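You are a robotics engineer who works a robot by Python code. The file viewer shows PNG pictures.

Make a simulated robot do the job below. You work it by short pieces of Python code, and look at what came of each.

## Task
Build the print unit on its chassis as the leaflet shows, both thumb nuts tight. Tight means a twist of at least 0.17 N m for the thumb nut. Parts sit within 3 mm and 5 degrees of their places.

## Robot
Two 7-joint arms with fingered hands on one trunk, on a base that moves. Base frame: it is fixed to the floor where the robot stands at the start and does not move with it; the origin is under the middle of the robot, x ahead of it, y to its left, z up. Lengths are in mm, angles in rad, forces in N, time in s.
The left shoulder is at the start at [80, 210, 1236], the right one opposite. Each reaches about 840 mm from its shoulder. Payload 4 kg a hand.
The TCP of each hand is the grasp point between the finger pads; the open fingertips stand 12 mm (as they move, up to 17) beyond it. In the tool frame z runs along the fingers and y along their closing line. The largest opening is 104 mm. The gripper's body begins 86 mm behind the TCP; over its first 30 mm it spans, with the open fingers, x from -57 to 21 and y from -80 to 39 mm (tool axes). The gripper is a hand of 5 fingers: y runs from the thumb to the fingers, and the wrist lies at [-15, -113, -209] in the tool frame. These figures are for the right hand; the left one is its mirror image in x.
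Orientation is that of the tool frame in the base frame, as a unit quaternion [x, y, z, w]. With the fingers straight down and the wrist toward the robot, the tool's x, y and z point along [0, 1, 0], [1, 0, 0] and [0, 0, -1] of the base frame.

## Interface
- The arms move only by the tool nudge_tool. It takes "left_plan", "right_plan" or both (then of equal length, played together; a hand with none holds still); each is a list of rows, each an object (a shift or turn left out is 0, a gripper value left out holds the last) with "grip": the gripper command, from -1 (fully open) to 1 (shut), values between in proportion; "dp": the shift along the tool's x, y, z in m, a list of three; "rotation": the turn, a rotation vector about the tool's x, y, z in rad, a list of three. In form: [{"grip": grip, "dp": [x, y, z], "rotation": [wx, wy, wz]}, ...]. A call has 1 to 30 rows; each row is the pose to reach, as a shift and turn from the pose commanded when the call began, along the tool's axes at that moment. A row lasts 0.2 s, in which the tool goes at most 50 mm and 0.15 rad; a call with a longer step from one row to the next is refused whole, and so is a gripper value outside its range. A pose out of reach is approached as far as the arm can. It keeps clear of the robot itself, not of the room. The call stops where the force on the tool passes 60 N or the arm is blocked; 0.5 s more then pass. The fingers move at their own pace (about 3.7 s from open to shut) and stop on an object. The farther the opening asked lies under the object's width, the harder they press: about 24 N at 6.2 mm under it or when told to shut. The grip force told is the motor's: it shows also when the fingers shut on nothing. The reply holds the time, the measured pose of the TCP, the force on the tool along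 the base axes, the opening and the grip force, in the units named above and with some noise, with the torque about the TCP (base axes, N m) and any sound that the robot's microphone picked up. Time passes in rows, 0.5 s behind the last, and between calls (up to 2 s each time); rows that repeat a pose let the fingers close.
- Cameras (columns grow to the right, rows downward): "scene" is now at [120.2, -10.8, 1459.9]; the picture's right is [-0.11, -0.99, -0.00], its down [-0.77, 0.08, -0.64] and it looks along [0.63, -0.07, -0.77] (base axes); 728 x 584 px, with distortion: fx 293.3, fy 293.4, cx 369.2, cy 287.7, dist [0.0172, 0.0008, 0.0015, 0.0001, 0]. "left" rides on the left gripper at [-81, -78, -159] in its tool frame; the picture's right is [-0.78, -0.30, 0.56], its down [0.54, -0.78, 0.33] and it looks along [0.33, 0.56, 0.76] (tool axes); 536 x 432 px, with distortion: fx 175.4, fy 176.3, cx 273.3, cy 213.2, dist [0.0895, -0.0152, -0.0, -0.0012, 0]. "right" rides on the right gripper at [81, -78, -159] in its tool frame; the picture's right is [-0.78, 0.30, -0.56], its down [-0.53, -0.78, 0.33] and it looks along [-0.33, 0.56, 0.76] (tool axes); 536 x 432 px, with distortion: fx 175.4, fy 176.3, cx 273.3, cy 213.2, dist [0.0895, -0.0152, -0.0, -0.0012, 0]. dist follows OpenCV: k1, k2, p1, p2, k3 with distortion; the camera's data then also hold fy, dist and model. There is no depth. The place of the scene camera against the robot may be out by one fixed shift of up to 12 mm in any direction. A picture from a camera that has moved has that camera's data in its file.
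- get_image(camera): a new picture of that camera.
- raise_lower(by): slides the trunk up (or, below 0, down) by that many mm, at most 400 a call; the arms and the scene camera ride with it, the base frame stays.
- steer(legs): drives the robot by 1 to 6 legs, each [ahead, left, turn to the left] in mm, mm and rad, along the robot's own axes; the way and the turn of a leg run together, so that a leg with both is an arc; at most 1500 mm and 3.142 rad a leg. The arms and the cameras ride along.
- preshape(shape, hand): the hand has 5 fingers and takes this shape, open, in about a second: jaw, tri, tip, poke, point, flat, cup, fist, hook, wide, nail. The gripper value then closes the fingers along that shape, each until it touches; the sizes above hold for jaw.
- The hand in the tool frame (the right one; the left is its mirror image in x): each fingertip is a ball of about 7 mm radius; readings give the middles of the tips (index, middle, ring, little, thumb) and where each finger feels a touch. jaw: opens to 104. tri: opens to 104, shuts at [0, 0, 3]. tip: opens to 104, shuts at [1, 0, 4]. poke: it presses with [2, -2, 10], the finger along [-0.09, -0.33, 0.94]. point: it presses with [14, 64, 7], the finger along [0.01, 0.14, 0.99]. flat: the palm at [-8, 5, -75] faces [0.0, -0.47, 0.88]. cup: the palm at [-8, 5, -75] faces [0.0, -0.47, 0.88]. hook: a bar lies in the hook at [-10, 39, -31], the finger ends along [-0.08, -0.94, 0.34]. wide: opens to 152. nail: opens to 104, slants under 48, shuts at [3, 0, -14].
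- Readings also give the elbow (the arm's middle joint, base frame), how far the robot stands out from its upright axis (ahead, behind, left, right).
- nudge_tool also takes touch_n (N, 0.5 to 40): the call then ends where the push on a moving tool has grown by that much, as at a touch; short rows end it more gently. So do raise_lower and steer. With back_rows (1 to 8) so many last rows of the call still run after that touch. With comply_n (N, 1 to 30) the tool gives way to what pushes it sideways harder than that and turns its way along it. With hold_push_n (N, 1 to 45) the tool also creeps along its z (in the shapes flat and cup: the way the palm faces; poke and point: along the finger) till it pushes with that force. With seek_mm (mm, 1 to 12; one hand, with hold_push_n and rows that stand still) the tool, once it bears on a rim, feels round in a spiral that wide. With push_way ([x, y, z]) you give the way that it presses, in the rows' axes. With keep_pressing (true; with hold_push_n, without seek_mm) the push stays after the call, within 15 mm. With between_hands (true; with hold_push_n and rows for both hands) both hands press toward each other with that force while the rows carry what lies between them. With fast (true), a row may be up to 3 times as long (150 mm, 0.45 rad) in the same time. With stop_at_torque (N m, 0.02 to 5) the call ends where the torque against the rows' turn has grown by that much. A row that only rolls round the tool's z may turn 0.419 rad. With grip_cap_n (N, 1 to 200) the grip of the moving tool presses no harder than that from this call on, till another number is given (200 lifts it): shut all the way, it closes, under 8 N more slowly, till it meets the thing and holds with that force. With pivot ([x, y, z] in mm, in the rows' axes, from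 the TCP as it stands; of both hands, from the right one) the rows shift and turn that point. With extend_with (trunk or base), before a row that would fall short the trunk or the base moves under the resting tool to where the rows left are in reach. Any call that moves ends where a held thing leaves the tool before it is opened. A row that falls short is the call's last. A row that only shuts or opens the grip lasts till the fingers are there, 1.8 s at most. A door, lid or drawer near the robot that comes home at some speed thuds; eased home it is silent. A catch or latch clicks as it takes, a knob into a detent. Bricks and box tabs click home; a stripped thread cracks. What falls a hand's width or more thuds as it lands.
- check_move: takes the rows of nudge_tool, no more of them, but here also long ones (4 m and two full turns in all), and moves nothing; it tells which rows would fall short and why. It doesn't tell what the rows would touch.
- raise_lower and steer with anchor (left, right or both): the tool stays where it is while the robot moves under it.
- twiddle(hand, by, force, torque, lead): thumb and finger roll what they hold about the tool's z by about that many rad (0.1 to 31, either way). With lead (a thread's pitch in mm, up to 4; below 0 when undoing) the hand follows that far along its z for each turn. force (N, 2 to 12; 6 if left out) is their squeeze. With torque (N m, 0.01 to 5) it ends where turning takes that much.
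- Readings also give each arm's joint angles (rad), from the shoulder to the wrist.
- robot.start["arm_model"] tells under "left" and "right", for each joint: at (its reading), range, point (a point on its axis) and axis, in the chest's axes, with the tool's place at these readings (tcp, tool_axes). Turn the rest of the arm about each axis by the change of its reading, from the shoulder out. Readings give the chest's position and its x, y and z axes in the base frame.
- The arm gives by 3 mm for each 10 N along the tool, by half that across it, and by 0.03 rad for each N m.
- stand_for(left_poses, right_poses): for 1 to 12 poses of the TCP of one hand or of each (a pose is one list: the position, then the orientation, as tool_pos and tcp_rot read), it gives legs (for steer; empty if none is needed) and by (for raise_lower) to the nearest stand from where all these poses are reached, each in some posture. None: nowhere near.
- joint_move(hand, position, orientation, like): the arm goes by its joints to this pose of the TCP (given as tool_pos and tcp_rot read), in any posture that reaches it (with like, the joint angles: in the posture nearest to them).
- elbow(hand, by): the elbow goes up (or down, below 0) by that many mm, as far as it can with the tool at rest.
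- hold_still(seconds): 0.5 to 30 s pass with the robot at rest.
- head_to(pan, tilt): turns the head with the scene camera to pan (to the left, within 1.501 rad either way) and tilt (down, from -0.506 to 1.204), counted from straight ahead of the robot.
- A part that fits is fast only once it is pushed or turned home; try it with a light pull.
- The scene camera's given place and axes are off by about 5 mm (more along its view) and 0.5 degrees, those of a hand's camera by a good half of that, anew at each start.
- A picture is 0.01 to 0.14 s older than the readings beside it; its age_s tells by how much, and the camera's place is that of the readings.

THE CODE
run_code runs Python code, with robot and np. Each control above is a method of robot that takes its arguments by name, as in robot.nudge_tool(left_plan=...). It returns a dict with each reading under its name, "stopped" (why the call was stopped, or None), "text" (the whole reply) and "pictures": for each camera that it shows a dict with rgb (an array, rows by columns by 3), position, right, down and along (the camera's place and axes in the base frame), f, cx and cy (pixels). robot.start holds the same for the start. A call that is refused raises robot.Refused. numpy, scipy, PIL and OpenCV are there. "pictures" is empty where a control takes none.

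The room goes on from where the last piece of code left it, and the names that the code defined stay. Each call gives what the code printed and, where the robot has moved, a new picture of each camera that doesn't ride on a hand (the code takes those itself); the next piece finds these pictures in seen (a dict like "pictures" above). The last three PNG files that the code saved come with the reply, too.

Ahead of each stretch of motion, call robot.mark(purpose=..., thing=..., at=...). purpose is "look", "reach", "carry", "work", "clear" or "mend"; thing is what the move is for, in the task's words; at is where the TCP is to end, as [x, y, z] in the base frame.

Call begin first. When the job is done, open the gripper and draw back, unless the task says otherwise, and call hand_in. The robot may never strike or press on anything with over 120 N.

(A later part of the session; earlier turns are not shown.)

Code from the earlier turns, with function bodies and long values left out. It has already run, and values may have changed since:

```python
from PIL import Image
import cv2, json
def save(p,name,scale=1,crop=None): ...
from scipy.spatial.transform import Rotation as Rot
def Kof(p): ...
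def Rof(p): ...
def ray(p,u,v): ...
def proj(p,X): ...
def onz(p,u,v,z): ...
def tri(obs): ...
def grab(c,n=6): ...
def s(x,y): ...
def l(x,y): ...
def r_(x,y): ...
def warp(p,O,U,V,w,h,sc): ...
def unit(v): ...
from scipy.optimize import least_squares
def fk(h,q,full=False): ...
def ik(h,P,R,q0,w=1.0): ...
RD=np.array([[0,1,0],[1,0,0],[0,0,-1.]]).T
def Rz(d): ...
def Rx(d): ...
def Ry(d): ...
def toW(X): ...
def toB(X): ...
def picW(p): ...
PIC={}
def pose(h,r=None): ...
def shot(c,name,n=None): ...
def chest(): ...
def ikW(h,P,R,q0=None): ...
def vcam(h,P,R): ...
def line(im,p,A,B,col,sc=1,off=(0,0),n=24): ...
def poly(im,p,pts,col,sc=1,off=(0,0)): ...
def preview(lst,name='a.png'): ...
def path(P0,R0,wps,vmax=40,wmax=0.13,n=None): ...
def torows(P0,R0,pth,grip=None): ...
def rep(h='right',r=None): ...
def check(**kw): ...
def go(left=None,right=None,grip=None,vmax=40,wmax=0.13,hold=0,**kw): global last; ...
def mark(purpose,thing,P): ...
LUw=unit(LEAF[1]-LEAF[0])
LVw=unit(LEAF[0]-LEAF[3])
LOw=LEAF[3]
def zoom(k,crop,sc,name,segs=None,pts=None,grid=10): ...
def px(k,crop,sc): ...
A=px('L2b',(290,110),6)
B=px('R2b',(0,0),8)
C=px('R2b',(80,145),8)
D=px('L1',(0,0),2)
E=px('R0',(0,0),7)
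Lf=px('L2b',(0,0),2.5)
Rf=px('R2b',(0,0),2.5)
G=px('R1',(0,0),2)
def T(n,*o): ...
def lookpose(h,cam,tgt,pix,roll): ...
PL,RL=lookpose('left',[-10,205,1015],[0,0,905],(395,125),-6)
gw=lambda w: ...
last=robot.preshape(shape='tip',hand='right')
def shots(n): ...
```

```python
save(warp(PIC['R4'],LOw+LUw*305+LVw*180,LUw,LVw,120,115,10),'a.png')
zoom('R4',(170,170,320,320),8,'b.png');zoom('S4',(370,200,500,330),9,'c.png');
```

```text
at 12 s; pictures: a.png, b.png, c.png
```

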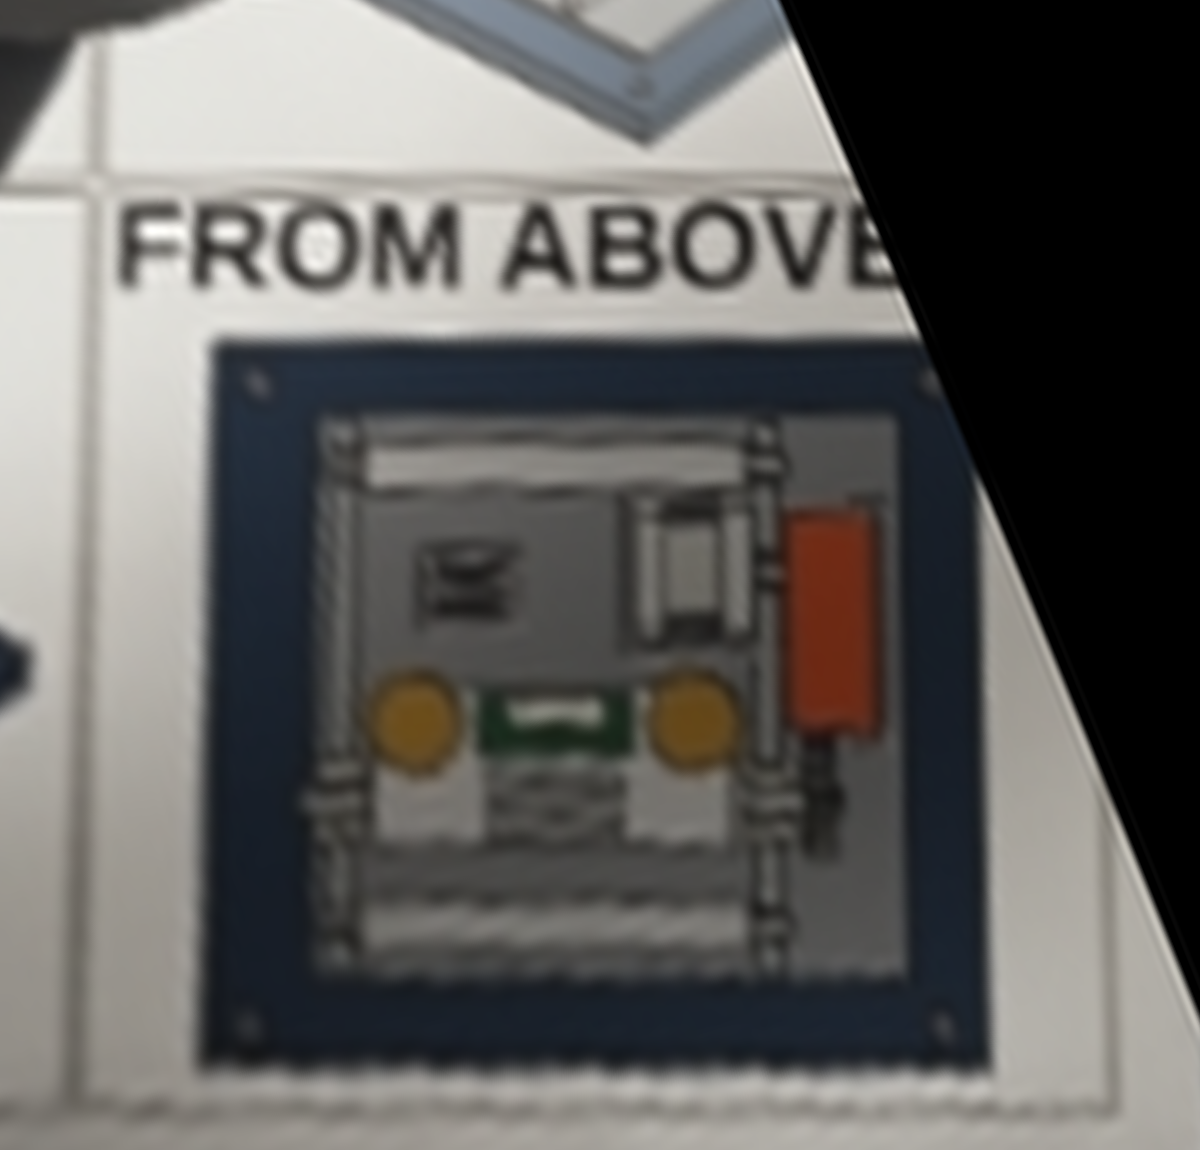

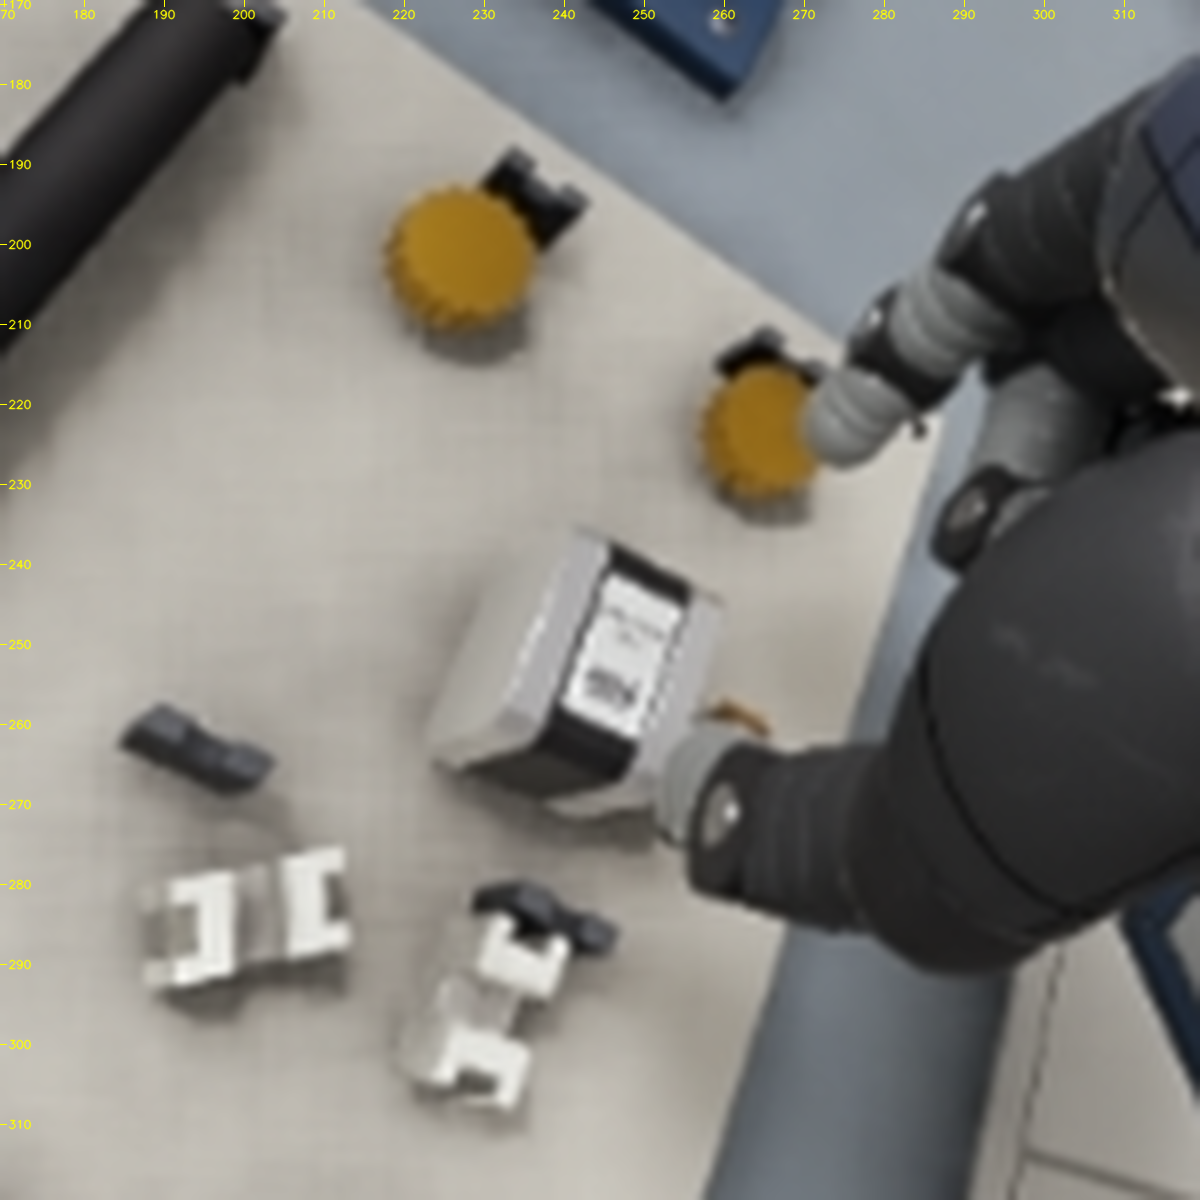

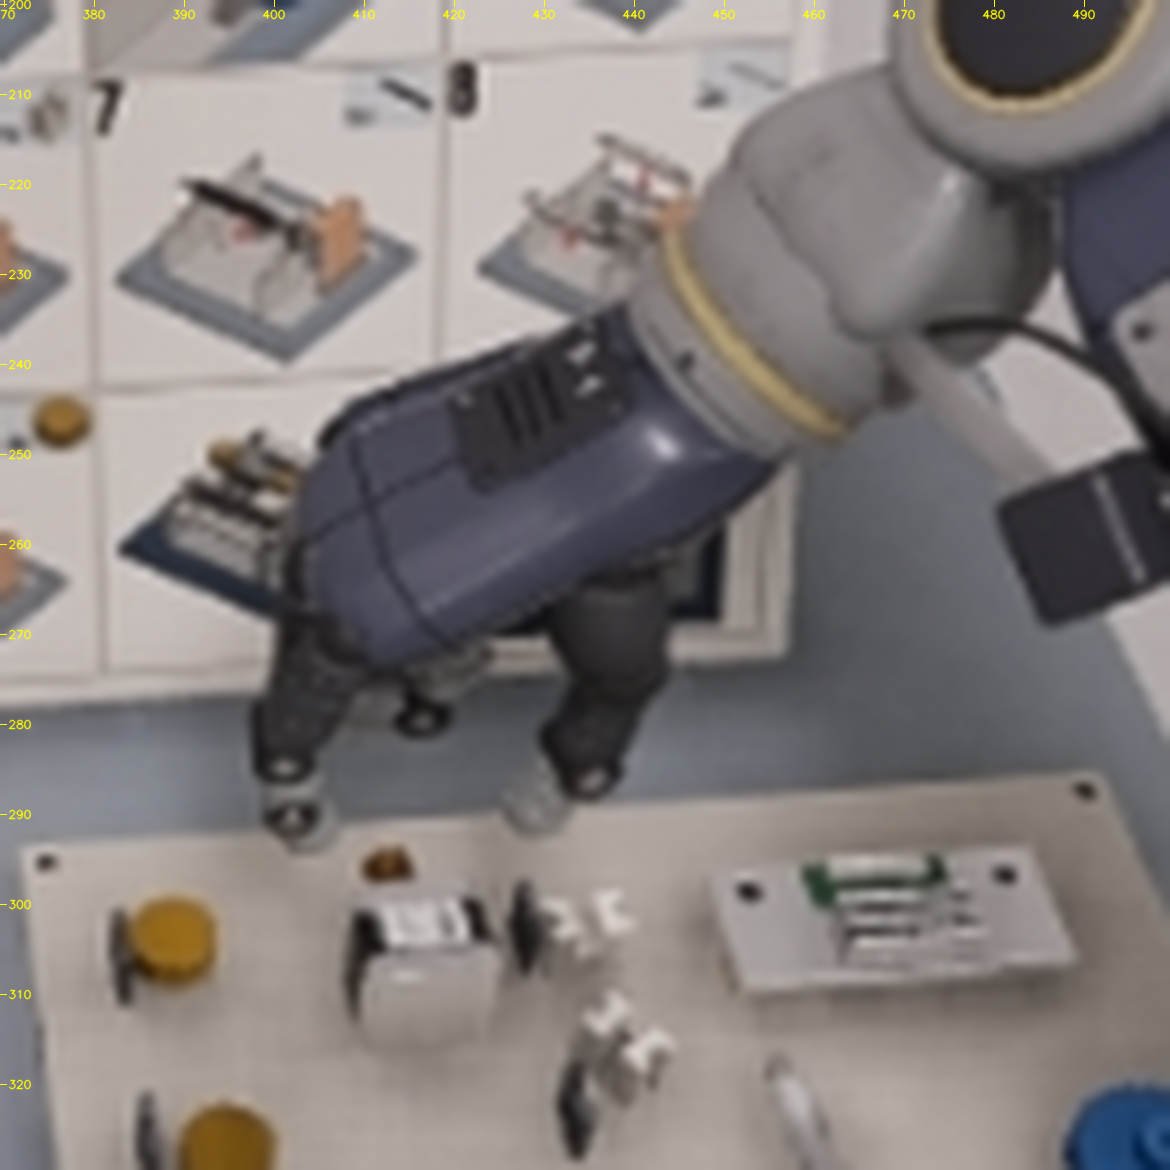

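```python
H4=px('L4',(306,0),5);I4=px('R4',(90,40),7);J3=px('S3',(255,278),5);K4=px('R4',(170,170),8);S0c=px('S0',(290,100),5);L0c=px('L0',(275,170),8);L0f=px('L0',(0,0),2);R0f=px('R0',(0,0),2)
for k in PIC: PIC[k]['name']=k
CL={'cFR':[A(404,112),B(1325,968),D(850,519),E(897,647),I4(1194,929),J3(493,231),L0c(592,171),S0c(232,803)],
'cFL':[A(98,726),B(1067,146),D(685,581),H4(278,1256),I4(1372,587),J3(117,260)],
'cNL':[A(985,1137),D(777,767),L0c(166,676),I4(961,174),J3(71,601)],
'cNR':[A(1464,96),D(1026,728),E(122,699),H4(872,230),I4(592,448),J3(514,560),L0c(682,627)],
'tFL':[Lf(818,255),C(1202,133),D(852,422),G(259,320),H4(38,880),K4(917,428),J3(600,90),S0c(373,728),L0f(735,319),R0f(360,226)],
'tFR':[Rf(725,867),G(507,474),J3(1177,49),S0c(893,820),R0f(513,411)],
'tNL':[H4(868,99),I4(253,506),J3(668,606),L0f(786,511),R0f(59,275)],
'tNR':[H4(486,88),J3(1408,544),G(386,738),S0c(867,1225),R0f(338,553)],
'nut1':[Lf(887,186),C(1087,231),K4(768,420),J3(671,130)],
'nut2':[Lf(1016,150),C(672,259),K4(462,249),J3(701,247)],
'hole1':[C(1347,1055),(PIC['R4'],541/2.5-.3,873/2.5-.3),J3(991,105),G(418,452)],
'hole2':[Rf(662,833),J3(1133,96),G(470,483)],
'gearhole':[Rf(475,1030),J3(1227,243),G(441,562)]}
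def corr(p,d):
    q=dict(p);R=Rof(p);q['position']=p['position']+R.T@d[:3];M=Rot.from_rotvec(d[3:]/1000).as_matrix().T@R
    q['right'],q['down'],q['along']=M;return q
def baP(CL,names,X0=None,sig=0.3):
    pn=list(CL);X0=np.array([tri(CL[n])[0] for n in pn]);cams=['left','right','scene']
    ob={k:([],[]) for k in names}
    for i,n in enumerate(pn):
        for p,u,v in CL[n]: ob[p['name']][0].append(i);ob[p['name']][1].append([u,v])
    def un(x): return x[:18].reshape(3,6),x[18:18+6*len(names)].reshape(-1,6),x[18+6*len(names):].reshape(-1,3)
    def f(x):
        m,d,X=un(x);res=[(m/[[2,2,3,5,5,5],[2,2,3,5,5,5],[8,8,8,9,9,9]]).ravel(),(d/[.9,.9,.9,1.5,1.5,1.5]).ravel()]
        for j,k in enumerate(names):
            q=corr(PIC[k],m[cams.index(PIC[k]['cam'])]+d[j]);res.append(((proj(q,X[ob[k][0]])-ob[k][1])/sig).ravel())
        return np.concatenate(res)
    s=least_squares(f,np.r_[np.zeros(18+6*len(names)),X0.ravel()],loss='soft_l1',f_scale=2,max_nfev=25)
    m,d,X=un(s.x);print(m)
    for j,k in enumerate(names):
        CP[k]=corr(PIC[k],m[cams.index(PIC[k]['cam'])]+d[j]);e=proj(CP[k],X[ob[k][0]])-ob[k][1];print(k,d[j].round(2),len(e),np.sqrt((e**2).mean()).round(2))
    return dict(zip(cams,m)),dict(zip(pn,X))
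CP={};NAMES=['S0','L0','R0','L1','R1','L2b','R2b','S3','L4','R4']
MOUNT,XP=baP(CL,NAMES)
for k in XP: print(k,XP[k].round(1))
ims=[warp(CP[k],LOw-LUw*10-LVw*15,LUw,LVw,445,325,1.1) for k in NAMES[1:]]
save(np.vstack([np.hstack(ims[i:i+3]) for i in (0,3,6)]),'a.png')
```

```text
[[ 1.022 -0.273 -3.344 -0.838  2.689 -3.58 ]
 [-0.528  2.905 -0.644  0.675  2.626 -3.073]
 [-0.531 -0.209  1.54   6.295  2.748  2.926]]
S0 [ 0.16 -0.07 -0.07 -0.01  0.21  0.04] 4 0.16
L0 [ 0.43 -0.35 -0.24  0.26  0.62  0.15] 5 0.21
R0 [ 0.13  0.3  -0.52 -0.22  0.21  0.67] 6 0.54
L1 [ 0.47  0.23 -0.02 -1.23 -0.15 -0.49] 5 0.27
R1 [-0.14  0.31 -0.34 -0.13 -0.5  -1.42] 6 0.44
L2b [-0.85 -0.07 -0.27  0.57  0.4   0.02] 7 0.18
R2b [-0.62 -0.17  0.28  1.11 -0.31 -0.09] 9 0.18
S3 [-0.17  0.06  0.09  0.17 -0.13  0.04] 13 0.12
L4 [ 0.1   0.12  0.26  0.25 -0.62  0.01] 5 0.18
R4 [ 0.51  0.05  0.52 -0.64  0.84  0.46] 9 0.16
cFR [ 75.6 -80.9 871.6]
cFL [ 77.2  94.5 871.7]
cNL [-80.3  96.3 870.7]
cNR [-81.6 -79.1 870.9]
tFL [ 158.3 -140.9  867.4]
tFR [ 156.  -445.   867.9]
tNL [-104.6 -138.7  866.9]
tNR [-107.5 -442.8  866.9]
nut1 [ 117.7 -171.3  882.4]
nut2 [  50.2 -175.9  882.4]
hole1 [ 117.6 -331.1  882.9]
hole2 [ 114.4 -400.8  887. ]
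gearhole [  24.3 -410.7  892.4]
at 12 s; pictures: a.png
```

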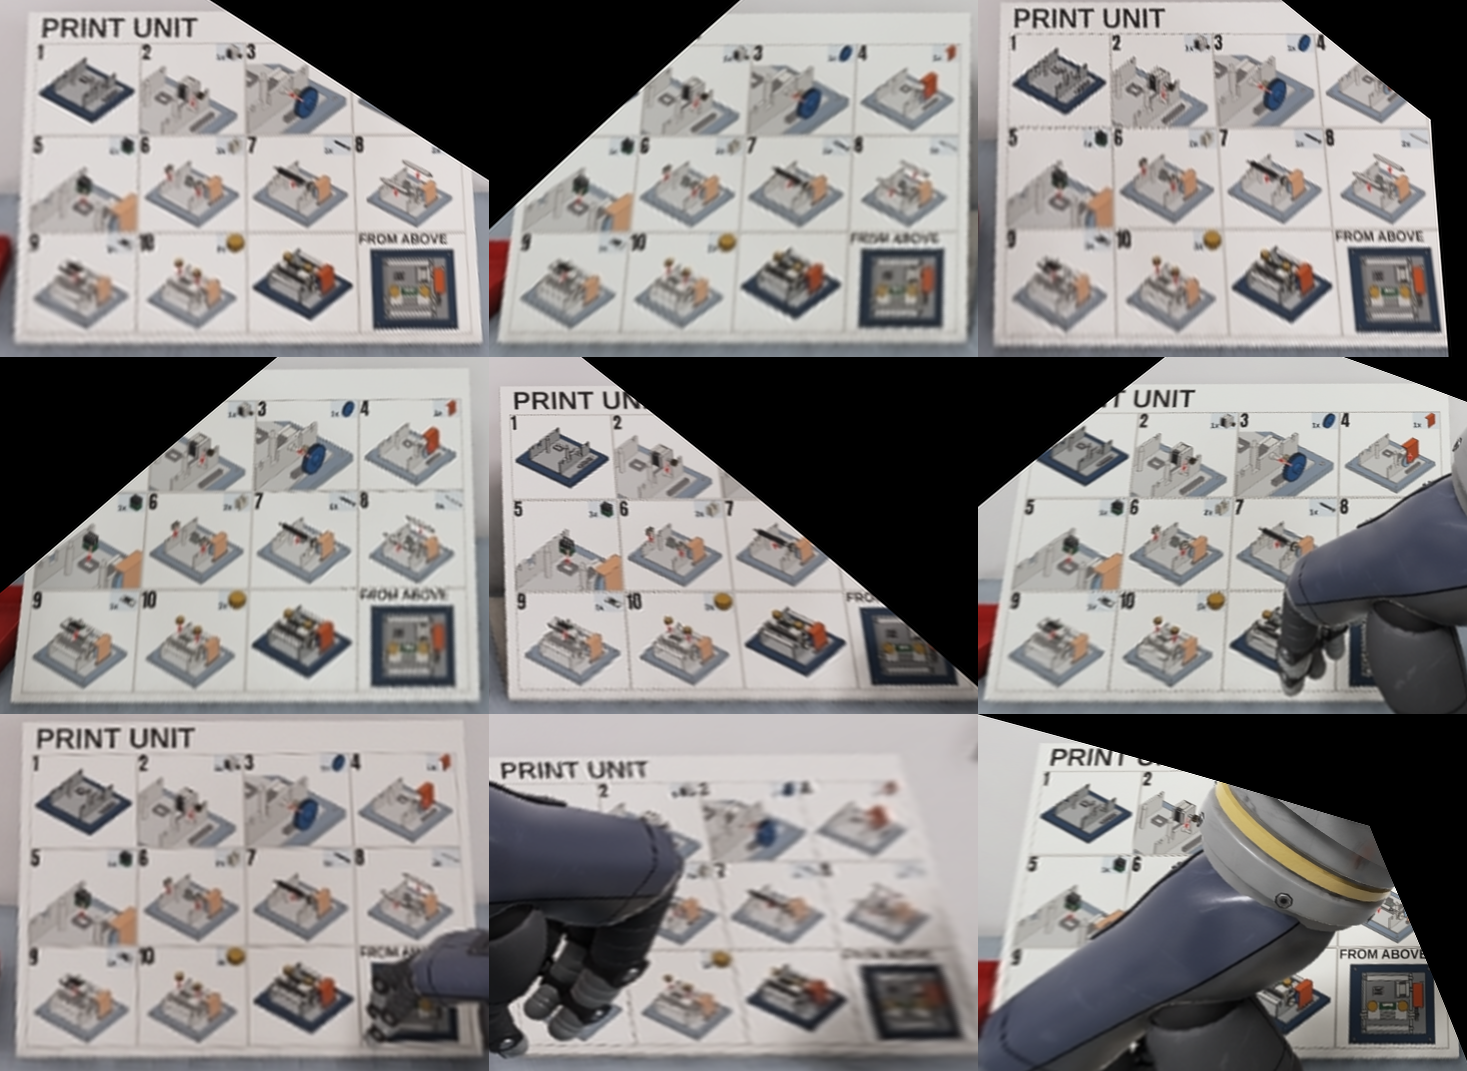

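```python
def lf(k,x,y):
    X=LOw-LUw*10-LVw*15+LUw*(x%489)/1.1+LVw*(y%357)/1.1;uv=proj(CP[k],X)[0];return (CP[k],uv[0],uv[1])
Fa=T('a',lf('L0',234,242),lf('R0',717,241),lf('L1',1218,238),lf('R1',236,599),lf('L2b',741,601),lf('R2b',1216,601),lf('S3',235,956),lf('L4',747,961))
Fb=T('b',lf('L0',305,101),lf('R0',806,101),lf('L1',1275,95),lf('R1',314,460),lf('R2b',1294,465),lf('S3',304,819),lf('L4',767,831))
Fc=T('c',lf('L0',83,186),lf('R0',581,186),lf('L1',1061,178),lf('R1',90,543),lf('L2b',566,547),lf('R2b',1071,547),lf('S3',85,900),lf('R4',1058,907))
nL=unit(np.cross(Fb-Fa,Fc-Fa));print(nL)
LU2=unit(np.cross([0,0,1],nL));LU2*=-np.sign(LU2[1]);LV2=np.cross(nL,LU2);LV2*=-np.sign(LV2[2])
LO2=Fa-LU2*215-LV2*230
HM={}
m=np.zeros((432,536),np.uint8);cv2.fillPoly(m,[np.int32(np.array([[0,680],[150,620],[260,620],[440,505],[530,440],[600,450],[700,490],[730,600],[780,790],[720,800],[540,720],[450,880],[350,1080],[0,1080]])/2.5)],1);HM['left']=m
m=np.zeros((432,536),np.uint8);cv2.fillPoly(m,[np.int32(np.array([[1340,630],[1200,595],[1110,605],[930,485],[830,425],[770,440],[675,490],[660,570],[610,660],[590,780],[660,790],[820,700],[940,800],[970,930],[1090,1080],[1340,1080]])/2.5)],1);HM['right']=m
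def warpm(p,sc):
    im=warp(p,LO2,LU2,LV2,440,330,sc).astype(np.float32)
    ok=np.full(p['rgb'].shape,255,np.uint8)
    if p['cam'] in HM: ok[HM[p['cam']]>0]=0
    return im,warp(dict(p,rgb=ok),LO2,LU2,LV2,440,330,sc)[...,0]>250
CP['S1']=corr(PIC['S1'],MOUNT['scene'])
SC=2;REF,_=warpm(CP['S1'],SC);save(REF.astype(np.uint8),'a.png')
def gray(im): g=im.mean(2);return cv2.GaussianBlur(g,(0,0),1.5)-cv2.GaussianBlur(g,(0,0),14)
REFg=gray(REF)
LFEAT=[(x,y) for x in np.arange(65,400,50) for y in (40,85,130,175,220,265)]
def leafmatch(p,srch=8):
    im,ok=warpm(p,SC);g=gray(im);out={};h=22*SC;s=srch*SC
    for i,(x,y) in enumerate(LFEAT):
        X,Y=int(x*SC),int(y*SC)
        if not ok[Y-h-6:Y+h+6,X-h-6:X+h+6].all(): continue
        t=REFg[Y-h:Y+h,X-h:X+h]
        if t.std()<8: continue
        r=cv2.matchTemplate(g[Y-h-s:Y+h+s,X-h-s:X+h+s],t,cv2.TM_CCOEFF_NORMED);_,mx,_,(a,b)=cv2.minMaxLoc(r)
        if mx<0.85 or min(a,b)<1 or max(a,b)>=2*s: continue
        da=.5*(r[b,a-1]-r[b,a+1])/(r[b,a-1]-2*r[b,a]+r[b,a+1]);db=.5*(r[b-1,a]-r[b+1,a])/(r[b-1,a]-2*r[b,a]+r[b+1,a])
        out['lf%d'%i]=proj(p,LO2+LU2*(X+a+da-s)/SC+LV2*(Y+b+db-s)/SC)[0]
    return out
CL2={k:list(v) for k,v in CL.items() if k not in('gearhole','hole2')}
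for k in NAMES:
    o=leafmatch(CP[k]);print(k,len(o),end='; ')
    for n,uv in o.items(): CL2.setdefault(n,[]).append((PIC[k],uv[0],uv[1]))
CL2={k:v for k,v in CL2.items() if len(v)>=3}
import time;t0=time.time()
MOUNT,XP=baP(CL2,NAMES,sig=0.2);print(time.time()-t0)
for k in XP:
    if k[:2]!='lf':print(k,XP[k].round(1))
```

```text
a [ 255.1 -157.6  946.4] [[1.8, -0.3], [0.8, 2.2], [1.8, 2.7], [-1.0, 0.6], [-2.6, 1.8], [0.0, -2.5], [1.4, 0.4], [-3.3, 0.8]]
b [ 325.6 -223.2 1049.7] [[0.6, 0.2], [-0.6, 1.4], [0.2, 0.3], [-0.0, -1.2], [-1.3, -0.6], [0.3, -1.6], [-0.0, -0.0]]
c [289.  -15.9 983.5] [[0.3, 0.0], [-0.9, -0.4], [0.5, 1.7], [-1.0, -1.0], [0.1, -0.7], [0.1, -1.6], [-0.9, 0.2], [2.7, 3.6]]
[-0.813  0.042  0.581]
S0 40; L0 33; R0 20; L1 37; R1 30; L2b 17; R2b 22; S3 37; L4 4; R4 5; [[ 0.992  0.704 -3.949 -0.481  2.272 -5.252]
 [ 1.025  3.019 -0.538  0.599 -0.669 -3.373]
 [ 0.837 -2.327  0.903  3.59   0.897  3.221]]
S0 [ 0.31 -0.22  0.1   0.13  0.4   0.5 ] 44 0.06
L0 [ 0.45 -0.52 -0.7   0.95  0.23  1.38] 38 0.1
R0 [-0.06 -0.07 -0.16 -1.09  0.62  0.38] 26 0.28
L1 [ 0.57  0.5   0.53 -0.78 -0.24 -0.11] 42 0.13
R1 [ 0.46  1.36 -0.32  1.4  -1.2   0.75] 34 0.21
L2b [-1.26 -0.13 -0.24 -0.44  0.86 -0.8 ] 24 0.13
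R2b [-0.64 -0.66  0.19  0.44  0.18 -1.52] 29 0.13
S3 [-0.3   0.19 -0.09 -0.03 -0.37 -0.41] 48 0.08
L4 [ 0.25  0.29  0.09  0.25 -0.64 -0.82] 9 0.14
R4 [ 0.43  0.09  0.24 -0.64  0.27 -0.03] 14 0.16
3.1048636436462402
cFR [ 75.9 -80.6 871.3]
cFL [ 77.3  95.4 871.1]
cNL [-80.8  96.8 870.3]
cNR [-81.8 -78.9 870.7]
tFL [ 158.8 -140.7  867. ]
tFR [ 156.7 -445.4  867.6]
tNL [-104.8 -138.8  866.9]
tNR [-107.6 -443.1  867.6]
nut1 [ 118.4 -171.1  882.1]
nut2 [  50.7 -175.8  882.2]
hole1 [ 119.2 -331.4  881.2]
at 12 s; pictures: a.png
```

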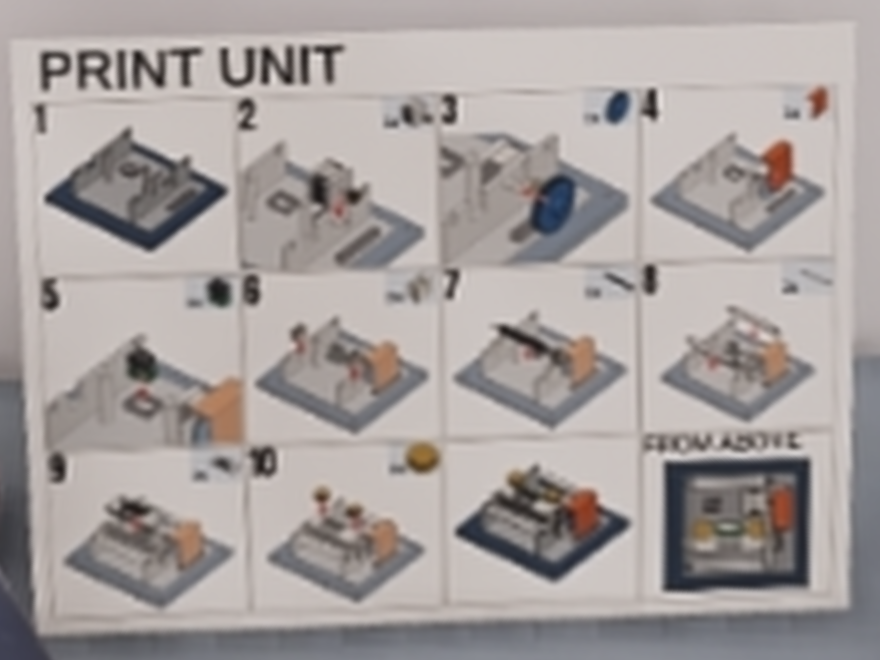

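```python
for it in range(2):
    LP=np.array([XP[k] for k in XP if k[:2]=='lf']);c0=LP.mean(0);u_,s_,v_=np.linalg.svd(LP-c0);nL=v_[2];print('plane',nL,s_[2]/np.sqrt(len(LP)))
    LU2=unit(np.cross([0,0,1],nL));LU2*=-np.sign(LU2[1]);LV2=np.cross(nL,LU2);LV2*=-np.sign(LV2[2])
    Fa=Fa-nL*((Fa-c0)@nL);LO2=Fa-LU2*215-LV2*230
    CP['S1']=dict(CP['S3'],rgb=PIC['S1']['rgb']);REF,_=warpm(CP['S1'],SC);REFg=gray(REF)
    CL2={k:list(v) for k,v in CL.items() if k not in('gearhole','hole2')}
    for k in NAMES:
        o=leafmatch(CP[k])
        for n,uv in o.items(): CL2.setdefault(n,[]).append((PIC[k],uv[0],uv[1]))
    CL2={k:v for k,v in CL2.items() if len(v)>=3}
    MOUNT,XP=baP(CL2,NAMES,sig=0.2)
for k in XP:
    if k[:2]!='lf':print(k,XP[k].round(1))
def pc(k,crop,sc): return lambda x,y:(CP[k],crop[0]+(x+.5)/sc-.5,crop[1]+(y+.5)/sc-.5)
A=pc('L2b',(290,110),6);B=pc('R2b',(0,0),8);C=pc('R2b',(80,145),8);D=pc('L1',(0,0),2);E=pc('R0',(0,0),7);H4=pc('L4',(306,0),5);I4=pc('R4',(90,40),7);J3=pc('S3',(255,278),5);K4=pc('R4',(170,170),8)
T('plateFR',B(1262,905),E(845,615),I4(1186,884),J3(478,243))
T('plateNR',E(160,652),I4(672,464),J3(492,530))
T('plateFL',A(148,672),H4(292,1172))
T('Rwall far top outer',A(331,141),B(1198,515),E(727,378))
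T('Rwall far top inner',A(322,165),B(1192,483),H4(133,776))
T('Rwall far bottom outer',B(1198,735),E(748,510),I4(1225,798))
T('Rwall near top inner',A(1328,176),H4(781,163))
T('notch far top outer',A(843,140),B(287,222),E(282,357))
T('notch near top outer',A(998,138),B(35,128),E(170,345))
T('notch far bot outer',A(828,210),B(342,375),E(312,432))
T('mslot near top outer',A(540,140),B(815,383),E(535,372))
T('mslot far top outer',A(499,140),B(900,415),E(566,373))
T('axle tip',A(710,58),B(665,507),E(513,465),I4(1068,588))
T('cover slot far outer top',A(503,123),B(1095,810),E(750,590))
T('cover slot near outer top',A(857,120),B(505,690),E(462,590))
T('cover slot near inner top',B(482,625),I4(945,605),E(437,557))
T('sens far right top',A(370,506),B(838,283),E(403,255))
T('sens near left top',A(417,648),B(618,62),E(215,147))
T('mot far left bot',A(360,402),H4(301,888))
T('mot near left bot',A(563,437),H4(481,762))
T('mot near right top',A(636,275),H4(424,678))
T('mot far right top',A(420,258),H4(265,802))
T('R stud top',A(705,172),H4(360,472),I4(1127,350),J3(343,330))
T('L stud top',A(497,606),H4(460,615),I4(1228,232),J3(162,347))
T('L notch far top outer',A(525,765),H4(698,708))
T('L notch far top inner',A(537,735),H4(680,688))
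T('L notch near top outer',A(657,822),H4(898,580))
T('L notch far bot outer',A(540,790),H4(783,783))
T('near notch far',A(1158,175),H4(675,268));T('near notch near',A(1236,175),H4(718,218));
print(onz(*H4(703,298),906),onz(*B(1080,478),915),onz(*B(1128,493),915))
```

```text
plane [ 0.866 -0.007 -0.501] 0.7656140156263165
[[ 0.808  0.505 -3.933 -0.769  2.663 -4.651]
 [ 1.146  3.061 -0.451  0.545 -0.988 -3.156]
 [ 0.547 -2.521  0.959  3.262  1.371  3.567]]
S0 [ 0.35 -0.23  0.01  0.09  0.26  0.54] 44 0.05
L0 [ 0.36 -0.54 -0.72  1.02  0.37  1.49] 38 0.1
R0 [-0.06 -0.1  -0.15 -1.17  0.57  0.33] 36 0.24
L1 [ 0.65  0.52  0.7  -0.54  0.05 -0.12] 43 0.13
R1 [ 0.55  1.55 -0.25  1.66 -1.48  0.69] 34 0.22
L2b [-1.13 -0.21 -0.25 -0.56  0.51 -0.8 ] 28 0.1
R2b [-0.7  -0.76  0.17  0.12  0.36 -1.37] 33 0.1
S3 [-0.34  0.2  -0.   -0.   -0.23 -0.44] 49 0.07
L4 [ 0.15  0.33 -0.03  0.05 -0.7  -0.86] 21 0.1
R4 [ 0.42  0.12  0.19 -0.44  0.33 -0.03] 15 0.14
plane [ 0.865 -0.009 -0.502] 0.09962109947016817
[[ 0.829  0.491 -3.95  -0.798  2.624 -4.658]
 [ 1.121  3.071 -0.467  0.628 -0.908 -3.214]
 [ 0.567 -2.487  0.952  3.309  1.349  3.523]]
S0 [ 0.34 -0.23  0.02  0.1   0.28  0.53] 44 0.05
L0 [ 0.37 -0.54 -0.73  1.    0.33  1.46] 38 0.1
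R0 [-0.08 -0.13 -0.17 -1.2   0.63  0.26] 36 0.24
L1 [ 0.66  0.5   0.71 -0.59  0.05 -0.09] 43 0.13
R1 [ 0.57  1.57 -0.25  1.67 -1.55  0.75] 34 0.22
L2b [-1.15 -0.18 -0.25 -0.5   0.57 -0.82] 28 0.1
R2b [-0.69 -0.74  0.17  0.16  0.35 -1.35] 33 0.1
S3 [-0.33  0.2  -0.01 -0.   -0.25 -0.43] 49 0.07
L4 [ 0.15  0.32 -0.03  0.04 -0.73 -0.84] 21 0.1
R4 [ 0.42  0.12  0.21 -0.45  0.33 -0.04] 15 0.13
cFR [ 75.9 -80.7 871.4]
cFL [ 77.4  95.3 871.1]
cNL [-80.7  96.8 870.5]
cNR [-81.8 -78.9 870.8]
tFL [ 158.8 -140.8  867. ]
tFR [ 156.7 -445.4  867.5]
tNL [-104.8 -138.7  866.9]
tNR [-107.6 -443.2  867.4]
nut1 [ 118.4 -171.2  882.1]
nut2 [  50.7 -175.9  882.3]
hole1 [ 119.2 -331.4  881.2]
plateFR [ 67.9 -72.9 874.7] [[-0.2, 0.1], [0.0, 0.2], [0.0, -0.1], [-0.1, -0.2]]
plateNR [-69.9 -71.3 874.2] [[0.1, -0.1], [-0.0, -0.0], [0.0, 0.1]]
plateFL [ 70.9  77.9 871.5] [[0.2, 0.1], [-0.4, 0.1]]
Rwall far top outer [ 66.4 -40.1 914.5] [[-0.1, -0.1], [0.1, 0.4], [-0.2, -0.3]]
Rwall far top inner [ 66.1 -34.3 914.8] [[-0.4, -0.2], [-0.8, 0.0], [-0.1, 0.2]]
Rwall far bottom outer [ 66.1 -40.4 876.4] [[-0.4, -0.4], [0.1, -0.1], [-0.1, 0.3]]
Rwall near top inner [-68.2 -33.9 913.8] [[-0.8, -0.2], [0.8, -0.6]]
notch far top outer [-18.9 -39.5 914.2] [[-0.2, 0.0], [-0.3, -0.1], [0.1, 0.0]]
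notch near top outer [-35.9 -38.6 915.5] [[-1.3, 0.0], [-1.0, -0.1], [-0.3, -0.1]]
notch far bot outer [-19.  -39.2 896.4] [[0.2, -0.0], [0.2, 0.1], [-0.0, -0.1]]
mslot near top outer [ 25.1 -40.1 914.6] [[0.1, -0.1], [0.7, 1.2], [-0.6, -0.7]]
mslot far top outer [ 32.4 -40.1 914.4] [[-0.0, 0.1], [-0.6, 0.5], [0.2, -0.5]]
axle tip [  6.9 -60.4 909.4] [[-0.9, -0.0], [0.1, -0.4], [-0.3, -0.2], [-0.7, 0.1]]
cover slot far outer top [ 46.8 -68.9 882.3] [[0.1, 0.0], [0.2, 1.0], [-0.3, -0.7]]
cover slot near outer top [-13.7 -67.8 882.4] [[-0.8, 0.0], [-0.8, -0.5], [0.0, 0.3]]
cover slot near inner top [-13.2 -60.4 884.2] [[0.6, 0.2], [-0.0, -0.3], [0.0, 0.2]]
sens far right top [ 35.1  26.4 881.7] [[0.2, 0.1], [0.2, -0.3], [0.2, 0.2]]
sens near left top [ 15.2  53.9 881.9] [[-1.1, -0.5], [-0.4, 0.3], [-0.8, -0.2]]
mot far left bot [ 50.8  -0.5 874.9] [[0.1, 0.0], [-0.1, 0.0]]
mot near left bot [  8.7  -0.3 874.5] [[-0.3, -0.1], [0.4, -0.2]]
mot near right top [  8.3 -34.5 880.7] [[-0.3, -0.1], [0.3, -0.2]]
mot far right top [ 50.  -34.1 882.2] [[0.1, 0.0], [-0.1, 0.1]]
R stud top [ -8.  -18.  935.4] [[-0.3, 0.2], [-0.5, -0.3], [0.3, 0.2], [0.1, 0.5]]
L stud top [ -7.8  55.1 934. ] [[-0.1, -1.8], [1.3, -0.1], [0.5, 0.3], [-0.6, 0.6]]
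L notch far top outer [-17.2  75.2 913.1] [[-0.0, -0.0], [0.0, -0.0]]
L notch far top inner [-17.2  69.9 913.4] [[0.2, 0.1], [-0.4, 0.2]]
L notch near top outer [-35.   76.6 914. ] [[-0.7, -0.4], [1.6, -0.7]]
L notch far bot outer [-17.9  75.3 895.7] [[0.1, 0.0], [-0.1, 0.0]]
near notch far [-53.8 -34.3 913.1] [[-0.5, -0.1], [0.5, -0.4]]
near notch near [-60.4 -33.3 914.7] [[-1.1, -0.2], [1.0, -0.8]]
[-53.66  -32.549 906.   ] [ 52.125 -40.517 915.   ] [ 57.736 -40.341 915.   ]
at 12 s; pictures: none, as the robot has not moved
```

```python
from scipy.spatial import cKDTree
from scipy.ndimage import map_coordinates
class Geo:
    def __init__(s,R,t,cam): s.R=R;s.t=np.array(t,float);s.S=[];s.B=[];s.cam=R.T@(cam-s.t)
    def seg(s,a,b): s.S.append((a,b))
    def loop(s,pts):
        for i in range(len(pts)): s.S.append((pts[i],pts[(i+1)%len(pts)]))
    def occ(s,x0,x1,y0,y1,z0,z1): s.B.append((s.R,s.t,np.array([x0,y0,z0]),np.array([x1,y1,z1])))
    def rect(s,x0,x1,y0,y1,z): s.loop([(x0,y0,z),(x1,y0,z),(x1,y1,z),(x0,y1,z)])
    def box(s,x0,x1,y0,y1,z0,z1,occ=True,bot=True,top=True,vert=True):
        if top: s.rect(x0,x1,y0,y1,z1)
        if bot: s.rect(x0,x1,y0,y1,z0)
        if vert:
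            for x in(x0,x1):
                for y in(y0,y1): s.seg((x,y,z0),(x,y,z1))
        if occ: s.occ(x0,x1,y0,y1,z0,z1)
    def cyl(s,a,b,r):
        a=np.array(a,float);b=np.array(b,float);ax=unit(b-a);v=s.cam-a;v=v-ax*(v@ax);d=np.linalg.norm(v);v/=d;w=np.array([ax[1]*v[2]-ax[2]*v[1],ax[2]*v[0]-ax[0]*v[2],ax[0]*v[1]-ax[1]*v[0]]);c=min(r/d,.99)
        for sg in(1,-1): o=r*(v*c+sg*w*np.sqrt(1-c*c));s.seg(a+o,b+o)
    def circ(s,c,axis,r,n=20):
        e=np.eye(3);u,v=e[(axis+1)%3],e[(axis+2)%3];a=np.arange(n)*2*np.pi/n;r=r/np.cos(np.pi/n)**.8
        s.loop(np.array(c)+r*(np.cos(a)[:,None]*u+np.sin(a)[:,None]*v))
    def segs(s): return np.array(s.S,float)@s.R.T+s.t
def visible(X,cam,boxes):
    ok=np.ones(len(X),bool)
    for R,t,lo,hi in boxes:
        o=(X-t)@R;d=(cam-X)@R;d[np.abs(d)<1e-9]=1e-9
        t1=(lo+.08-o)/d;t2=(hi-.08-o)/d;tn=np.minimum(t1,t2).max(1);tf=np.maximum(t1,t2).min(1)
        ok&=~((tn<tf)&(tf>0)&(tn<1))
    return ok
def samples(fn,par,p,step=2.,occ=(),hand=True,endm=1.2):
    g=fn(par,p['position']);S=g.segs();ua=proj(p,S[:,0]);ub=proj(p,S[:,1]);L=np.minimum(np.linalg.norm(ua-ub,axis=1),400)
    I=[];Tt=[]
    for i,l in enumerate(L):
        if l<1: continue
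        n=max(1,int((l-2*endm)/(step if l<40 else step*l/40)));ts=[.5] if n==1 else np.linspace(endm/l+.01,.99-endm/l,n)
        I+=[i]*n;Tt+=list(ts)
    I=np.array(I,int);Tt=np.array(Tt);X=S[I,0]+(S[I,1]-S[I,0])*Tt[:,None];uv=proj(p,X);Hh,Ww=p['rgb'].shape[:2]
    ok=(uv[:,0]>4)&(uv[:,1]>4)&(uv[:,0]<Ww-5)&(uv[:,1]<Hh-5)&visible(X,p['position'],g.B+list(occ))
    I,Tt,X,uv=I[ok],Tt[ok],X[ok],uv[ok]
    mk=p.get('mask',HM.get(p['cam']) if hand else None)
    if mk is not None:
        ok=mk[uv[:,1].round().astype(int),uv[:,0].round().astype(int)]==0;I,Tt,X,uv=I[ok],Tt[ok],X[ok],uv[ok]
    tg=proj(p,X+(S[I,1]-S[I,0])*1e-3)-uv;tg/=np.linalg.norm(tg,axis=1)[:,None]+1e-12
    return I,Tt,uv,np.c_[-tg[:,1],tg[:,0]]
def measure(fn,par,p,srch=2.,thr=7,occ=(),hand=True,sep=2.0,step=2.):
    I,Tt,uv,N=samples(fn,par,p,step,occ,hand)
    if len(I)==0: return I,Tt,uv,N,np.zeros(0)
    I2,_,uv2,N2=samples(fn,par,p,.25,occ,hand,0)
    keep=np.ones(len(I),bool);tr=cKDTree(uv2)
    for j,nb in enumerate(tr.query_ball_point(uv,sep)):
        nb=np.array(nb,int);keep[j]=not np.any((I2[nb]!=I[j])&(np.abs(N2[nb]@N[j])>.9)&(np.abs((uv2[nb]-uv[j])@N[j])>.6))
    I,Tt,uv,N=I[keep],Tt[keep],uv[keep],N[keep]
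    if len(I)==0: return I,Tt,uv,N,np.zeros(0)
    ss=np.arange(-srch-.75,srch+.76,.25);Tg=np.c_[N[:,1],-N[:,0]];im=p['rgb'].astype(np.float32);pr=0
    for a in(-.8,0,.8):
        Q=(uv[:,None]+N[:,None]*ss[None,:,None]+a*Tg[:,None]).astype(np.float32);pr=pr+cv2.remap(im,Q[...,0].copy(),Q[...,1].copy(),cv2.INTER_CUBIC)/3
    g=np.sqrt(((pr[:,4:]-pr[:,:-4])**2).mean(2));s2=ss[2:-2]
    pk=np.zeros_like(g);pk[:,1:-1]=np.where((g[:,1:-1]>=g[:,:-2])&(g[:,1:-1]>g[:,2:]),g[:,1:-1],0)
    j=np.clip(np.argmax(pk*np.exp(-.5*(s2/(srch*.7))**2),1),1,len(s2)-2);k=np.arange(len(j));mg=pk[k,j]
    off=s2[j]+.125*(g[k,j-1]-g[k,j+1])/(g[k,j-1]-2*g[k,j]+g[k,j+1]-1e-6);ok=mg>thr
    return I[ok],Tt[ok],(uv+N*off[:,None])[ok],N[ok],np.minimum(mg[ok]/25,1)
def eres(fn,par,p,m):
    I,Tt,uv,N,w=m
    if len(I)==0: return np.zeros(0)
    S=fn(par,p['position']).segs();return ((proj(p,S[I,0]+(S[I,1]-S[I,0])*Tt[:,None])-uv)*N).sum(1)*w
CH=dict(x=-.7,y=3.3,yaw=-.6,px=69,py=75.5,zf=874.3,zb=871,zw=914.3,wx=67,ro=-43,ri=-37.5,li=66.5,lo=72,b0=-35,b1=-17.5,bz=896,n0=-60,n1=-53,f0=53,f1=59.5,nz=905,fz=905,m0=26,m1=33.5,mz=888,
 mx0=9.3,mx1=51.3,my0=-37.6,my1=-3.5,zs=882,th=3,sx0=15,sx1=35.5,sy0=23.5,sy1=50.5,cx0=-12,cx1=48,cy0=-72,cy1=-63,zc=883,sx=-7,syr=-21.3,syl=51,sr=5,sr2=3,sz=923,ax=8,az=909.4,ar=2.3,bx0=-90,bx1=87,by0=-92,by1=102)
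def chassis(c,cam):
    g=Geo(Rz(c['yaw']),[c['x'],c['y'],0],cam);zf,zw=c['zf'],c['zw']
    g.rect(-c['px'],c['px'],-c['py'],c['py'],zf);g.occ(-c['px'],c['px'],-c['py'],c['py'],c['zb'],zf)
    for y0,y1,R_ in((c['ro'],c['ri'],1),(c['li'],c['lo'],0)):
        nt=[(c['n0'],c['n1'],c['nz']),(c['b0'],c['b1'],c['bz'])]+([(c['m0'],c['m1'],c['mz'])] if R_ else [])+[(c['f0'],c['f1'],c['fz'])]
        pf=[(-c['wx'],zf),(-c['wx'],zw)];xp=-c['wx']
        for a,b,z in nt: pf+=[(a,zw),(a,z),(b,z),(b,zw)];g.occ(xp,a,y0,y1,zf-1,zw);g.occ(a-1,b+1,y0,y1,zf-1,z);xp=b
        pf+=[(c['wx'],zw),(c['wx'],zf)];g.occ(xp,c['wx'],y0,y1,zf-1,zw)
        for y in(y0,y1): g.loop([(x,y,z) for x,z in pf])
        for x,z in pf: g.seg((x,y0,z),(x,y1,z))
    t=c['th']
    for k,z in(('m',c['zs']),('s',c['zs']),('c',c['zc'])):
        x0,x1,y0,y1=[c[k+n] for n in('x0','x1','y0','y1')]
        g.box(x0,x1,y0,y1,zf,z,occ=False);g.box(x0+t,x1-t,y0+t,y1-t,zf,z,occ=False,vert=False)
        g.occ(x0,x0+t,y0,y1,zf-1,z);g.occ(x1-t,x1,y0,y1,zf-1,z);g.occ(x0,x1,y0,y0+t,zf-1,z);g.occ(x0,x1,y1-t,y1,zf-1,z)
    for y in(c['syr'],c['syl']):
        g.cyl((c['sx'],y,zf),(c['sx'],y,c['sz']),c['sr']);g.cyl((c['sx'],y,c['sz']+2),(c['sx'],y,933),c['sr2']);r=c['sr']*.7;g.occ(c['sx']-r,c['sx']+r,y-r,y+r,zf,c['sz']);g.occ(c['sx']-2,c['sx']+2,y-2,y+2,zf,935)
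    return g
def show(p,models,ctr=None,half=40,size=700,name=None,crop=None,occ=(),meas=None,pts=None):
    p=CP[p] if isinstance(p,str) else p
    if crop is None:
        q=proj(p,np.array(ctr)+half*np.r_[np.eye(3),-np.eye(3)]);c=proj(p,ctr)[0];h=int(min(np.abs(q-c).max(),200))+1;crop=(int(c[0])-h,int(c[1])-h,int(c[0])+h,int(c[1])+h)
    x0,y0,x1,y1=crop;sc=size/(x1-x0);M=np.array([[sc,0,(-x0+.5)*sc-.5],[0,sc,(-y0+.5)*sc-.5]])
    im=cv2.warpAffine(p['rgb'],M,(size,int(round((y1-y0)*sc))),flags=cv2.INTER_LANCZOS4)
    for fn,par in models:
        for uv in samples(fn,par,{k:v for k,v in p.items() if k!='mask'},5/sc,occ,False,0)[2]:
            c=(M@[*uv,1])*8;cv2.circle(im,(int(c[0]),int(c[1])),7,(255,0,0),-1,cv2.LINE_AA,3)
    if meas is not None:
        for uv in meas[2]: c=M@[*uv,1];cv2.circle(im,(int(c[0]+.5),int(c[1]+.5)),2,(0,255,0),-1)
    if pts is not None:
        for uv in proj(p,pts): c=M@[*uv,1];cv2.drawMarker(im,(int(c[0]+.5),int(c[1]+.5)),(255,0,255),0,9,1)
    cv2.putText(im,'%s %d,%d x%.3f'%(p.get('name',''),x0,y0,sc),(4,14),0,.5,(255,255,0),1,cv2.LINE_AA)
    if name: Image.fromarray(im).save(name)
    return im
def mosaic(ims,name,cols=2):
    h=max(i.shape[0] for i in ims);w=max(i.shape[1] for i in ims);ims=[np.pad(i,((0,h-i.shape[0]),(0,w-i.shape[1]),(0,0))) for i in ims]
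    while len(ims)%cols: ims.append(ims[0]*0)
    Image.fromarray(np.vstack([np.hstack(ims[i:i+cols]) for i in range(0,len(ims),cols)])).save(name)
def fit(fn,par,free,pics,srch=(3,2,1.5),occ=(),hand=True,prior=3.,thr=7,sep=2.0,verbose=True):
    par=dict(par);pics=[CP[k] if isinstance(k,str) else k for k in pics];x00=np.array([par[k] for k in free],float)
    sg=np.array([prior.get(k,3.) if isinstance(prior,dict) else prior for k in free])
    for sr in srch:
        ms=[measure(fn,par,p,sr,thr,occ,hand,sep) for p in pics]
        def f(x):
            q=dict(par,**dict(zip(free,x)));return np.concatenate([eres(fn,q,p,m)/.35 for p,m in zip(pics,ms)]+[(x-x00)/sg])
        s=least_squares(f,[par[k] for k in free],loss='cauchy',f_scale=max(1,sr),max_nfev=15);par.update(zip(free,s.x))
    sd=np.sqrt(np.diag(np.linalg.pinv(s.jac.T@s.jac)))
    if verbose: print(' '.join('%s=%.2f(%.2f)'%(k,par[k],e) for k,e in zip(free,sd)));print([(p.get('name'),len(m[0]),round(float(np.median(np.abs(eres(fn,par,p,m)))),2) if len(m[0]) else 0) for p,m in zip(pics,ms)])
    fit.ms=ms
    return par
t0=time.time()
CFREE=[k for k in CH if k not in('zb','sz','ax','az','ar','bx0','bx1','by0','by1')]
CH=fit(chassis,CH,CFREE,['R0','L1','L2b','R2b','S3','L4','R4'],prior=1.5,srch=(2,1.5));print(time.time()-t0)
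show('L2b',[(chassis,CH)],crop=(296,110,526,290),size=1400,name='a.png');show('R2b',[(chassis,CH)],crop=(0,0,175,125),size=1400,name='b.png');show('L4',[(chassis,CH)],crop=(320,20,536,240),size=1300,name='c.png');
```

```text
x=-0.26(0.04) y=4.26(0.07) yaw=-0.48(0.02) px=69.20(0.06) py=76.13(0.08) zf=874.73(0.06) zw=914.34(0.03) wx=67.27(0.06) ro=-44.03(0.09) ri=-37.97(0.09) li=65.94(0.09) lo=72.04(0.08) b0=-34.66(0.06) b1=-17.75(0.06) bz=896.34(0.06) n0=-60.49(0.20) n1=-53.19(0.09) f0=53.21(0.18) f1=59.15(0.22) nz=906.44(0.16) fz=906.23(0.34) m0=26.49(0.11) m1=33.47(0.18) mz=887.82(0.28) mx0=9.29(0.13) mx1=51.16(0.14) my0=-37.60(1.50) my1=-4.31(0.12) zs=881.76(0.22) th=2.99(0.09) sx0=14.89(0.10) sx1=35.75(0.13) sy0=22.87(0.17) sy1=49.72(0.24) cx0=-12.93(0.17) cx1=47.89(0.18) cy0=-72.22(0.11) cy1=-62.89(0.13) zc=881.96(0.10) sx=-7.41(0.06) syr=-21.92(0.30) syl=49.51(0.21) sr=4.69(0.05) sr2=2.96(0.09)
[('R0', 168, 0.12), ('L1', 279, 0.15), ('L2b', 494, 0.19), ('R2b', 327, 0.18), ('S3', 160, 0.13), ('L4', 450, 0.15), ('R4', 230, 0.13)]
2.6275365352630615
at 12 s; pictures: a.png, b.png, c.png
```

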